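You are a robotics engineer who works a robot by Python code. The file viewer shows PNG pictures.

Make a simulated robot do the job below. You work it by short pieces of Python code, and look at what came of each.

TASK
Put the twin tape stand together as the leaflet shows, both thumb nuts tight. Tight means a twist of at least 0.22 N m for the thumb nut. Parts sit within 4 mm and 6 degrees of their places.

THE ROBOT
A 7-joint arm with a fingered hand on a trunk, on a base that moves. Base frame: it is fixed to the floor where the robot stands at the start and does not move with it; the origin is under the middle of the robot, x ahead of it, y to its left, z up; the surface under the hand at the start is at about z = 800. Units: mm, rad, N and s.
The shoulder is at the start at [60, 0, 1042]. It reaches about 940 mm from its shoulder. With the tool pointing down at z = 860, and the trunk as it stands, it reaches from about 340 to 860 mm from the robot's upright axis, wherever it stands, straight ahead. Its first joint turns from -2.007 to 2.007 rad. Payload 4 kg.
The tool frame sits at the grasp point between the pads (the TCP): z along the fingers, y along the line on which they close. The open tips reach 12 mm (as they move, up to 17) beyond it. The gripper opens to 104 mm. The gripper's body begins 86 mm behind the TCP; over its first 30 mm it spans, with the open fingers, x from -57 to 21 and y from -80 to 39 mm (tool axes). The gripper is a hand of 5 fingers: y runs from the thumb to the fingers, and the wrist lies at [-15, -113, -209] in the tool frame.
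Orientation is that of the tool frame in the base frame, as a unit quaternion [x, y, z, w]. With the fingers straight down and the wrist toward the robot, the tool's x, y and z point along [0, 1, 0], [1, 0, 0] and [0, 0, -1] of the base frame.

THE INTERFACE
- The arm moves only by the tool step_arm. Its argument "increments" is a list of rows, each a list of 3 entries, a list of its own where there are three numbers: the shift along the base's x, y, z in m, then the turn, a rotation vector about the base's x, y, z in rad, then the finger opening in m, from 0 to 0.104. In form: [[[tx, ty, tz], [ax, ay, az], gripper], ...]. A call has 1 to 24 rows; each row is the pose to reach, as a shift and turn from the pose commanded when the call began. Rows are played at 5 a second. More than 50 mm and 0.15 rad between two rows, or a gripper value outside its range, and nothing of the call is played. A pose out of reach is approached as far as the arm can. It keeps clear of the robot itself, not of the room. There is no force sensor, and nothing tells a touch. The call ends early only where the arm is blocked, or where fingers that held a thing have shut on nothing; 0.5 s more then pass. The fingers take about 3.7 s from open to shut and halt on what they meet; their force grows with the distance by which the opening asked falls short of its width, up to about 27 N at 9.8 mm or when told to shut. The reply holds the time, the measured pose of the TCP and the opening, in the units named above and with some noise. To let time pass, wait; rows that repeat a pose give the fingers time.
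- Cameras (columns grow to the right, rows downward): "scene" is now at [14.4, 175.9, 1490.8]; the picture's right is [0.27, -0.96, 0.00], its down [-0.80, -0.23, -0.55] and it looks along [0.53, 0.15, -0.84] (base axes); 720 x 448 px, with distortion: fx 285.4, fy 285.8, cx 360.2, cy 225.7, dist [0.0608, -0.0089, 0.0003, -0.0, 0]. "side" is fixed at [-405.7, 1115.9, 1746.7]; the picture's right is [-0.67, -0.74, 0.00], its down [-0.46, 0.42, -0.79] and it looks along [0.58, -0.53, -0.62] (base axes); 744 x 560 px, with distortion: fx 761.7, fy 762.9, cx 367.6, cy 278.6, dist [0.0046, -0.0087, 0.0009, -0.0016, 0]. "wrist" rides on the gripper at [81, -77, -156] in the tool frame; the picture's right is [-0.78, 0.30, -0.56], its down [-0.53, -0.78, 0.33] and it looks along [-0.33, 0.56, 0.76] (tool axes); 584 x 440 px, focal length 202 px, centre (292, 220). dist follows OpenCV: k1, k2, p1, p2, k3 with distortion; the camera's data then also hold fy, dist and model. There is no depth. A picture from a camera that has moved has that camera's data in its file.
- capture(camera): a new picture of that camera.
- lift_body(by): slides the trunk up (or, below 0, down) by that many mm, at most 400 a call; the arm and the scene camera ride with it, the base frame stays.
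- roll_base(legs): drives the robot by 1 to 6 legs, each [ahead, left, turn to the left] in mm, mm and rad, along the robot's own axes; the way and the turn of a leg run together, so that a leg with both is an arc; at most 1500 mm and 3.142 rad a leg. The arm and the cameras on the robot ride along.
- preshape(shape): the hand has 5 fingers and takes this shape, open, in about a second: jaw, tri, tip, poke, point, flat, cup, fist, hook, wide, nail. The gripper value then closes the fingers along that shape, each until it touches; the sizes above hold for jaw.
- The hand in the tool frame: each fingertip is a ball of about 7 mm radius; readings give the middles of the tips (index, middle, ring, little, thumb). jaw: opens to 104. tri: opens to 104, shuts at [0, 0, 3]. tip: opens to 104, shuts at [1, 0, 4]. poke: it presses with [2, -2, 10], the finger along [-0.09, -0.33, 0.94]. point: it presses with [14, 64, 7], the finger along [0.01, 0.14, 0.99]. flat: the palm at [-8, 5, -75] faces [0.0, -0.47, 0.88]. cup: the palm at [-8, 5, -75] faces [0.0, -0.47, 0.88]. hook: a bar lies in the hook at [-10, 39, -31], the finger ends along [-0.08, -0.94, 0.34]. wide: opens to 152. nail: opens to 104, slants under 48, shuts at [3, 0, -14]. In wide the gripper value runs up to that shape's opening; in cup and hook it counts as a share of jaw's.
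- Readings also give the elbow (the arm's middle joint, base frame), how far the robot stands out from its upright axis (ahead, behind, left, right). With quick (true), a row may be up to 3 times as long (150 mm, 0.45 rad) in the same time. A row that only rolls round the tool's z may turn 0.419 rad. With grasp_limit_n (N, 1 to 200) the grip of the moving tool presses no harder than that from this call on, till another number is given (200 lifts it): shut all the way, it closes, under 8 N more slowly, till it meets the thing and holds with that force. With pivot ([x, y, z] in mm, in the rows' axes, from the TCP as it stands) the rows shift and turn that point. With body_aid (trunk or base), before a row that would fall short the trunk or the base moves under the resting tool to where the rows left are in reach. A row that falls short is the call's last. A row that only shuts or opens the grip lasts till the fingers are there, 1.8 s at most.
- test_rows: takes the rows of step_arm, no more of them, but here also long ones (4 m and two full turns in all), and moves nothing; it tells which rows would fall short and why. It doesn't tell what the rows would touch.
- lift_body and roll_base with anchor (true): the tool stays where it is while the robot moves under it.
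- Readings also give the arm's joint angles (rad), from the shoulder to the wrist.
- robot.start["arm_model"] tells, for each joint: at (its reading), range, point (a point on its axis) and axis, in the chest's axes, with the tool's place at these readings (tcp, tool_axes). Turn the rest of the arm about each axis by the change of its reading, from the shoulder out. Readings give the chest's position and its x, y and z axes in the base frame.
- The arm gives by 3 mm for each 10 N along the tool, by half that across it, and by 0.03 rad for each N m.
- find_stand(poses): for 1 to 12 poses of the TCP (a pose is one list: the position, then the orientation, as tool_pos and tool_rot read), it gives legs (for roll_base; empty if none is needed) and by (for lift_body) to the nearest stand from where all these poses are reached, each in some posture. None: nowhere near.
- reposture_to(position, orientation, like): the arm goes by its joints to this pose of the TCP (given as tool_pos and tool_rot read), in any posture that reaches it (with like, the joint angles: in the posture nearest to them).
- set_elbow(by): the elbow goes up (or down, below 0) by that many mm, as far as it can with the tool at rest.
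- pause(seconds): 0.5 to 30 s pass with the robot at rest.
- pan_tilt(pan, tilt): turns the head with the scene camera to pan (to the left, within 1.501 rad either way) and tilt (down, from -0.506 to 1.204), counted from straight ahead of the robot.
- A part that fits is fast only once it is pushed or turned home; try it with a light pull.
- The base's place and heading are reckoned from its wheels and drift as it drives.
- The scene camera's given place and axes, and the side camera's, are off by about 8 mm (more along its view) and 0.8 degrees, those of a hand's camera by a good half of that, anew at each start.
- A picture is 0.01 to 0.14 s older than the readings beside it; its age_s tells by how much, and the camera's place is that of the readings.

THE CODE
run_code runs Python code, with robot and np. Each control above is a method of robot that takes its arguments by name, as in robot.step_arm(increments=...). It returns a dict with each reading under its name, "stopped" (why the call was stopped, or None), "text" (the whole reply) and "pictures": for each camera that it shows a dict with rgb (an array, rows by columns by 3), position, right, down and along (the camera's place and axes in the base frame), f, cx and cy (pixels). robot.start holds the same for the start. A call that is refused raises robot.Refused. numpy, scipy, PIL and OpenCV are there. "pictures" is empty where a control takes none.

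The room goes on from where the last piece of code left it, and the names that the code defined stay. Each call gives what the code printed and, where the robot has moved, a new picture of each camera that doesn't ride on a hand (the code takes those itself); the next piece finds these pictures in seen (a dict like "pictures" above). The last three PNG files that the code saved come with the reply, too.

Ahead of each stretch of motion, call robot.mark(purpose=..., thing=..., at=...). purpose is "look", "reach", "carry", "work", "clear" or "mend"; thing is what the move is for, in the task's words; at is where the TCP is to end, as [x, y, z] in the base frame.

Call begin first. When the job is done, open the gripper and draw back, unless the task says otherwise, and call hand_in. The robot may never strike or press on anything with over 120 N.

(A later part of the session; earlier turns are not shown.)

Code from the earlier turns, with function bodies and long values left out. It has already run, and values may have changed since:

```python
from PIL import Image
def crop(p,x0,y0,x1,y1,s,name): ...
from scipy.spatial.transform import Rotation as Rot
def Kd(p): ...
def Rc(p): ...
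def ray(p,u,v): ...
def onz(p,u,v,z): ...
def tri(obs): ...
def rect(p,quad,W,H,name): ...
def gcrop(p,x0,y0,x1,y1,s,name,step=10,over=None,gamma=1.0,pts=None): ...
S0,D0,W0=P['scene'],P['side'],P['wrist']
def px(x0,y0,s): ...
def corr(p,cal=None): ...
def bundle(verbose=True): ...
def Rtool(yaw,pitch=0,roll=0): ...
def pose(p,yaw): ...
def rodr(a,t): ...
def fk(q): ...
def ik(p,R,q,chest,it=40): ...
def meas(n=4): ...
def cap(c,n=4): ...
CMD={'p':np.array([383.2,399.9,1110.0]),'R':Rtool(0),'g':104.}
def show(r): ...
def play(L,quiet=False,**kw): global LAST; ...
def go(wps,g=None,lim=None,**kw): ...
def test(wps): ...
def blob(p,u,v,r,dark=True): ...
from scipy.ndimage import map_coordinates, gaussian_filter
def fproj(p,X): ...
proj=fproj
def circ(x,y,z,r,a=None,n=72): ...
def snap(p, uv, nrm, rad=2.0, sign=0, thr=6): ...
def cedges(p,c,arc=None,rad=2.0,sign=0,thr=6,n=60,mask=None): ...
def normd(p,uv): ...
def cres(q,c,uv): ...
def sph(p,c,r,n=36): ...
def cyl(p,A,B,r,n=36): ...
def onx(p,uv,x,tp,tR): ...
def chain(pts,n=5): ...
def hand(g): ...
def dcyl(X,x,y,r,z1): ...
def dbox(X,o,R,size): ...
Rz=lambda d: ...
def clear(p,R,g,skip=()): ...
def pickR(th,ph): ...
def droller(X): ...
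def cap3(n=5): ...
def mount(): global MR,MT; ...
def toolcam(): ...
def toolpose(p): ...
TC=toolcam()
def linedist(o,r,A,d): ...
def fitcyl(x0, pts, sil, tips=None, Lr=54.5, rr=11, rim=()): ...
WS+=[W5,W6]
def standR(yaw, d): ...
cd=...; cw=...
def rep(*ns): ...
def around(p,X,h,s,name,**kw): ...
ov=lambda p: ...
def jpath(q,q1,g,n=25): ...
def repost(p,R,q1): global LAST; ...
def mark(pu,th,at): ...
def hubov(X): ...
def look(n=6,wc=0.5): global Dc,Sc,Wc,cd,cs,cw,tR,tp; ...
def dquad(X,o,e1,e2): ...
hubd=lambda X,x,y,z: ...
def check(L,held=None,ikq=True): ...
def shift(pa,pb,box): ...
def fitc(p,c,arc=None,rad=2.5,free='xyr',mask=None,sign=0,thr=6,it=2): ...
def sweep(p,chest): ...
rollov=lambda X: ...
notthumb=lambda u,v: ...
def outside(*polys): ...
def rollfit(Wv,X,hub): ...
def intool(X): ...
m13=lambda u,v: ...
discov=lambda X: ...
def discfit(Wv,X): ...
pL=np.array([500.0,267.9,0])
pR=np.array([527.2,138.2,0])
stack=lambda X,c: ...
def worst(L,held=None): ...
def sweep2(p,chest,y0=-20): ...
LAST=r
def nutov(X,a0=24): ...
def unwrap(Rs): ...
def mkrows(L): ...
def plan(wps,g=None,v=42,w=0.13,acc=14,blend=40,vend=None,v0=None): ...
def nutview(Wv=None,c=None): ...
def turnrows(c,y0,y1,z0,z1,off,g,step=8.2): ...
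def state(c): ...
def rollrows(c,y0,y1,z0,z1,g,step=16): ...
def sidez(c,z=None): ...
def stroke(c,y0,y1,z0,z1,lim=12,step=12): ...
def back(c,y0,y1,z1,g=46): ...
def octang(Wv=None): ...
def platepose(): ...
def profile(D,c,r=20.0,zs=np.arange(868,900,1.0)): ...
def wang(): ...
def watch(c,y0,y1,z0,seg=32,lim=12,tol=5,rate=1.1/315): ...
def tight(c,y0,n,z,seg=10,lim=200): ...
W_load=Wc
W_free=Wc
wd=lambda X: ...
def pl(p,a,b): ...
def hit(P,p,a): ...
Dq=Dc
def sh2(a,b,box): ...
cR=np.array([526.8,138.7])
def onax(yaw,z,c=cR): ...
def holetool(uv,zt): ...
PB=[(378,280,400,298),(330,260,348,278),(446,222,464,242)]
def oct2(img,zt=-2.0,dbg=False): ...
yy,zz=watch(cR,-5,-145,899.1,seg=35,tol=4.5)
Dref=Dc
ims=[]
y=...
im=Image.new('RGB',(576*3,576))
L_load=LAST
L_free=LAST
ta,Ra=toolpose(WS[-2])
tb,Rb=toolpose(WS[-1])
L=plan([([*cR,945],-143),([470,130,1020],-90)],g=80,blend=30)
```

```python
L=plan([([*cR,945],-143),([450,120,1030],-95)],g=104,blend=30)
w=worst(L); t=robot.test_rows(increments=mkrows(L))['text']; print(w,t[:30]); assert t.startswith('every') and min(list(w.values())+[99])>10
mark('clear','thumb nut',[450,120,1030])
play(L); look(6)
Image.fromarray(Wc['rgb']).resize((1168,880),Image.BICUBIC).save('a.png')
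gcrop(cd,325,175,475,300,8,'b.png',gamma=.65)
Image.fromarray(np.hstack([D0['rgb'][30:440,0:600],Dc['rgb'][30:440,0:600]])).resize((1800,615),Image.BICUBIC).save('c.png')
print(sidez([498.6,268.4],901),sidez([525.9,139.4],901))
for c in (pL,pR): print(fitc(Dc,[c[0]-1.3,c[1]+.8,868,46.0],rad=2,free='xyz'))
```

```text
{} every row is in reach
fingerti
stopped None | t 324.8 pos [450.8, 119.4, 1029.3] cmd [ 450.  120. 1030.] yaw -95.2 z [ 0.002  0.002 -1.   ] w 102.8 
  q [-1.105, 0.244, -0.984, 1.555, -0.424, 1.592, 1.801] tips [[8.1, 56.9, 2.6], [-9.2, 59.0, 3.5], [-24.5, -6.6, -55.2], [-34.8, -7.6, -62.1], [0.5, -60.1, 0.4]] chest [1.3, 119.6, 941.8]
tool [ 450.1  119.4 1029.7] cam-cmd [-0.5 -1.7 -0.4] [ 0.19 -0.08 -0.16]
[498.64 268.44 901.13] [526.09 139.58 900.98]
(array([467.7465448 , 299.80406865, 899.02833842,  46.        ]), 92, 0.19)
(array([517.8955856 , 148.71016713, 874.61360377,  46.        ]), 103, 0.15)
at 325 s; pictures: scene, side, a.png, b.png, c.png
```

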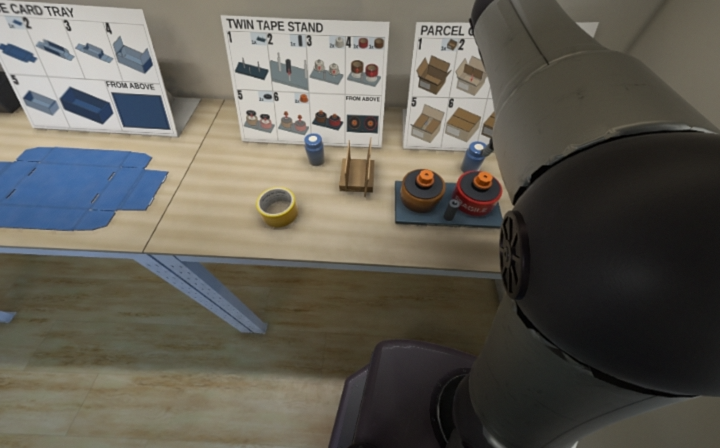

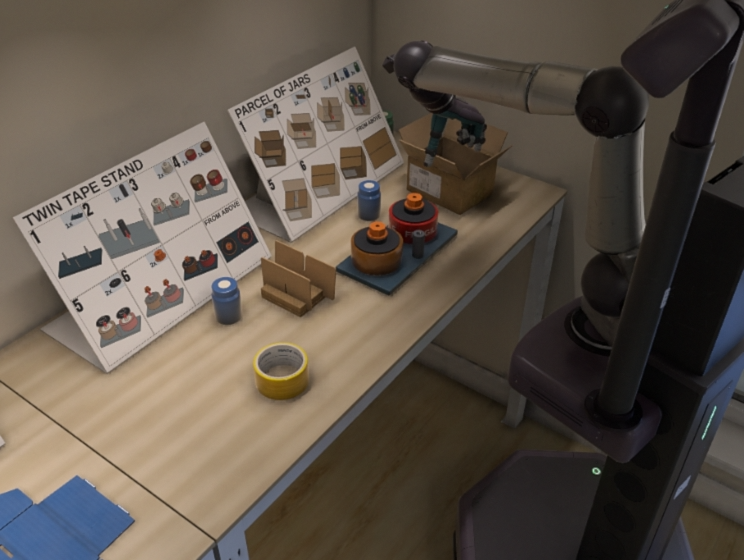

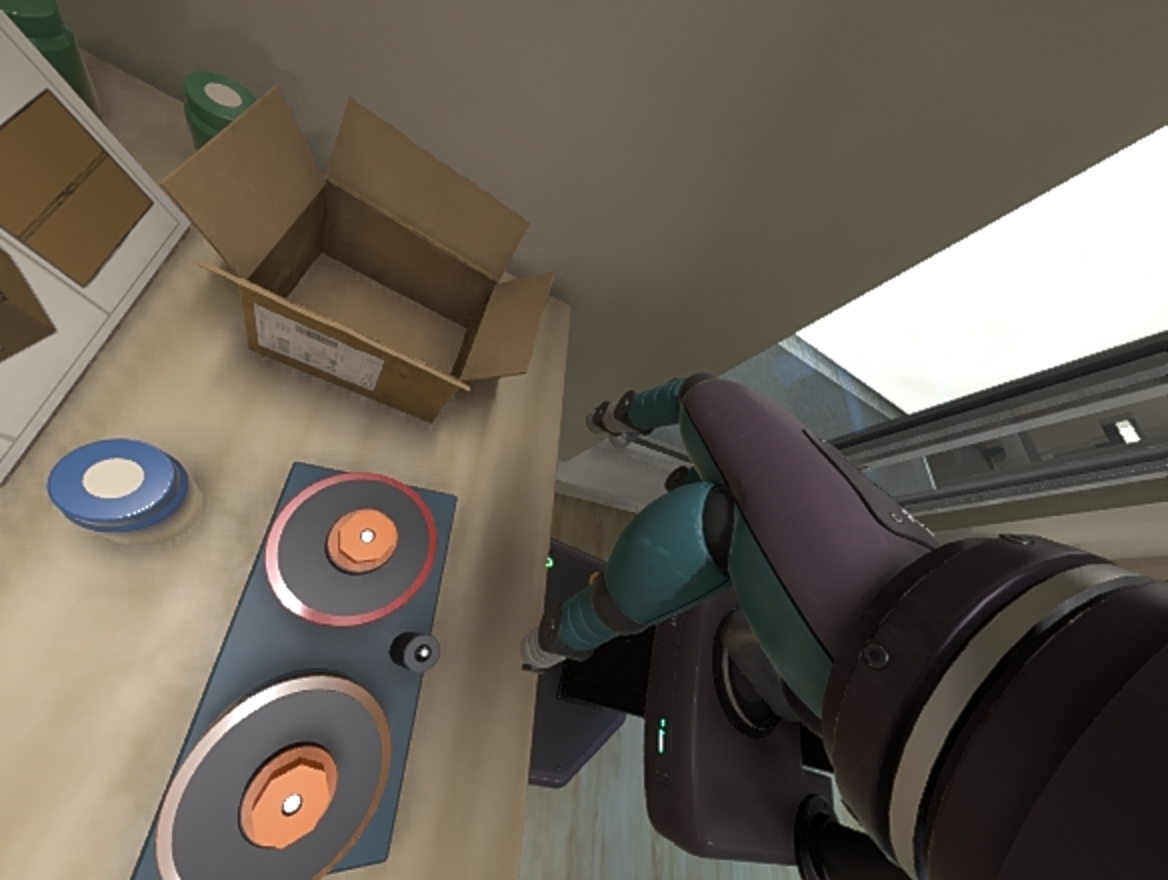

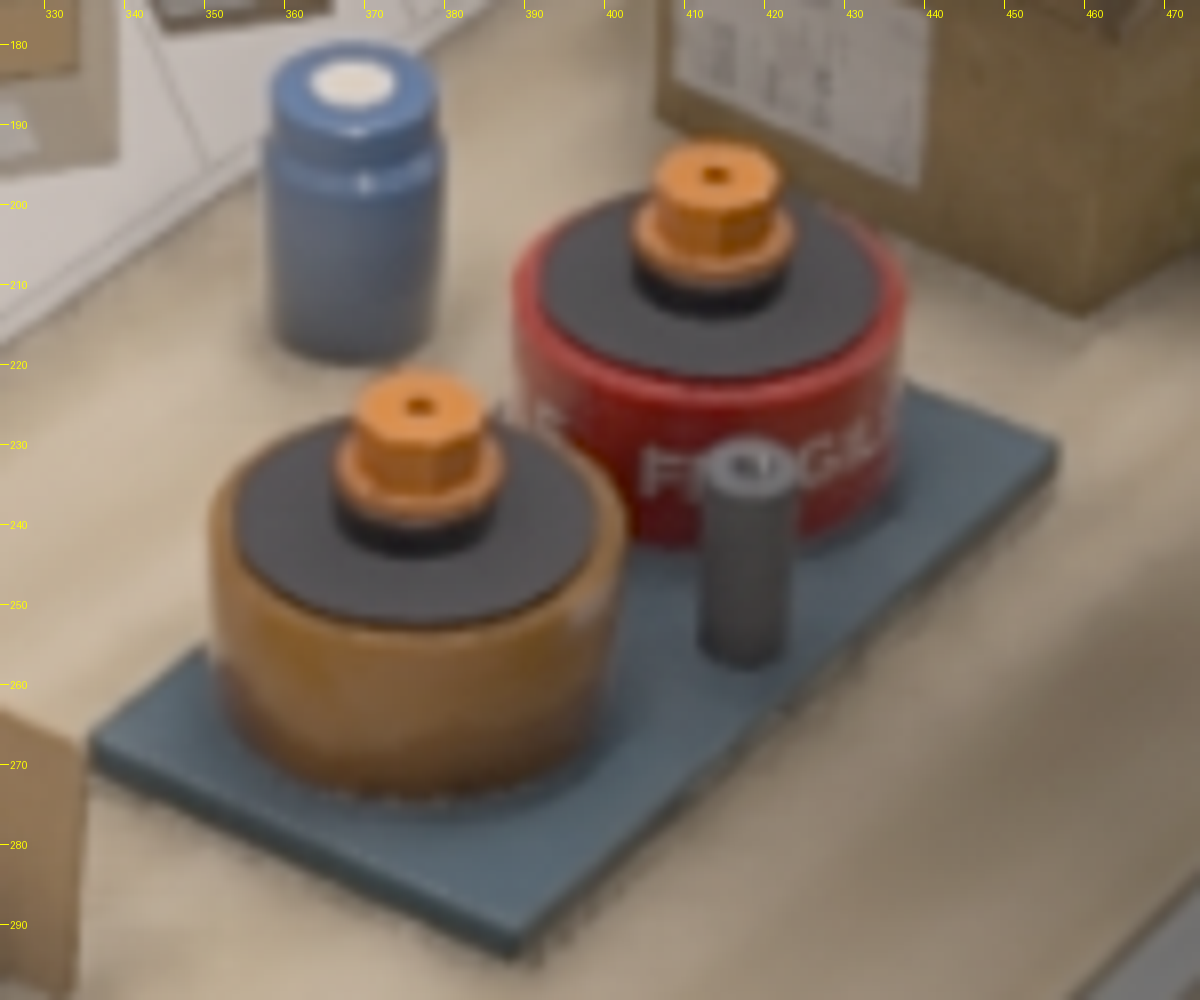

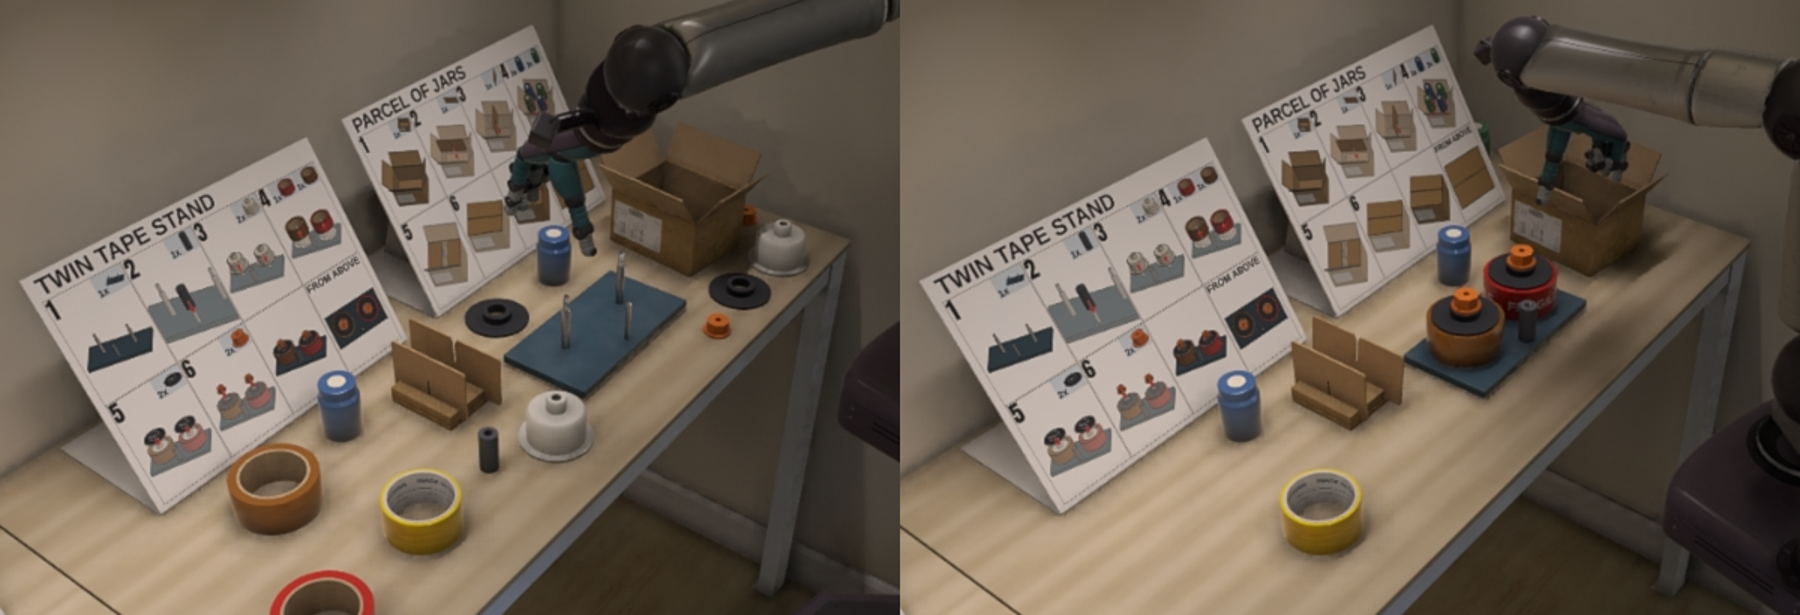

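Request:
hand_in()

```text
Handed in.
```

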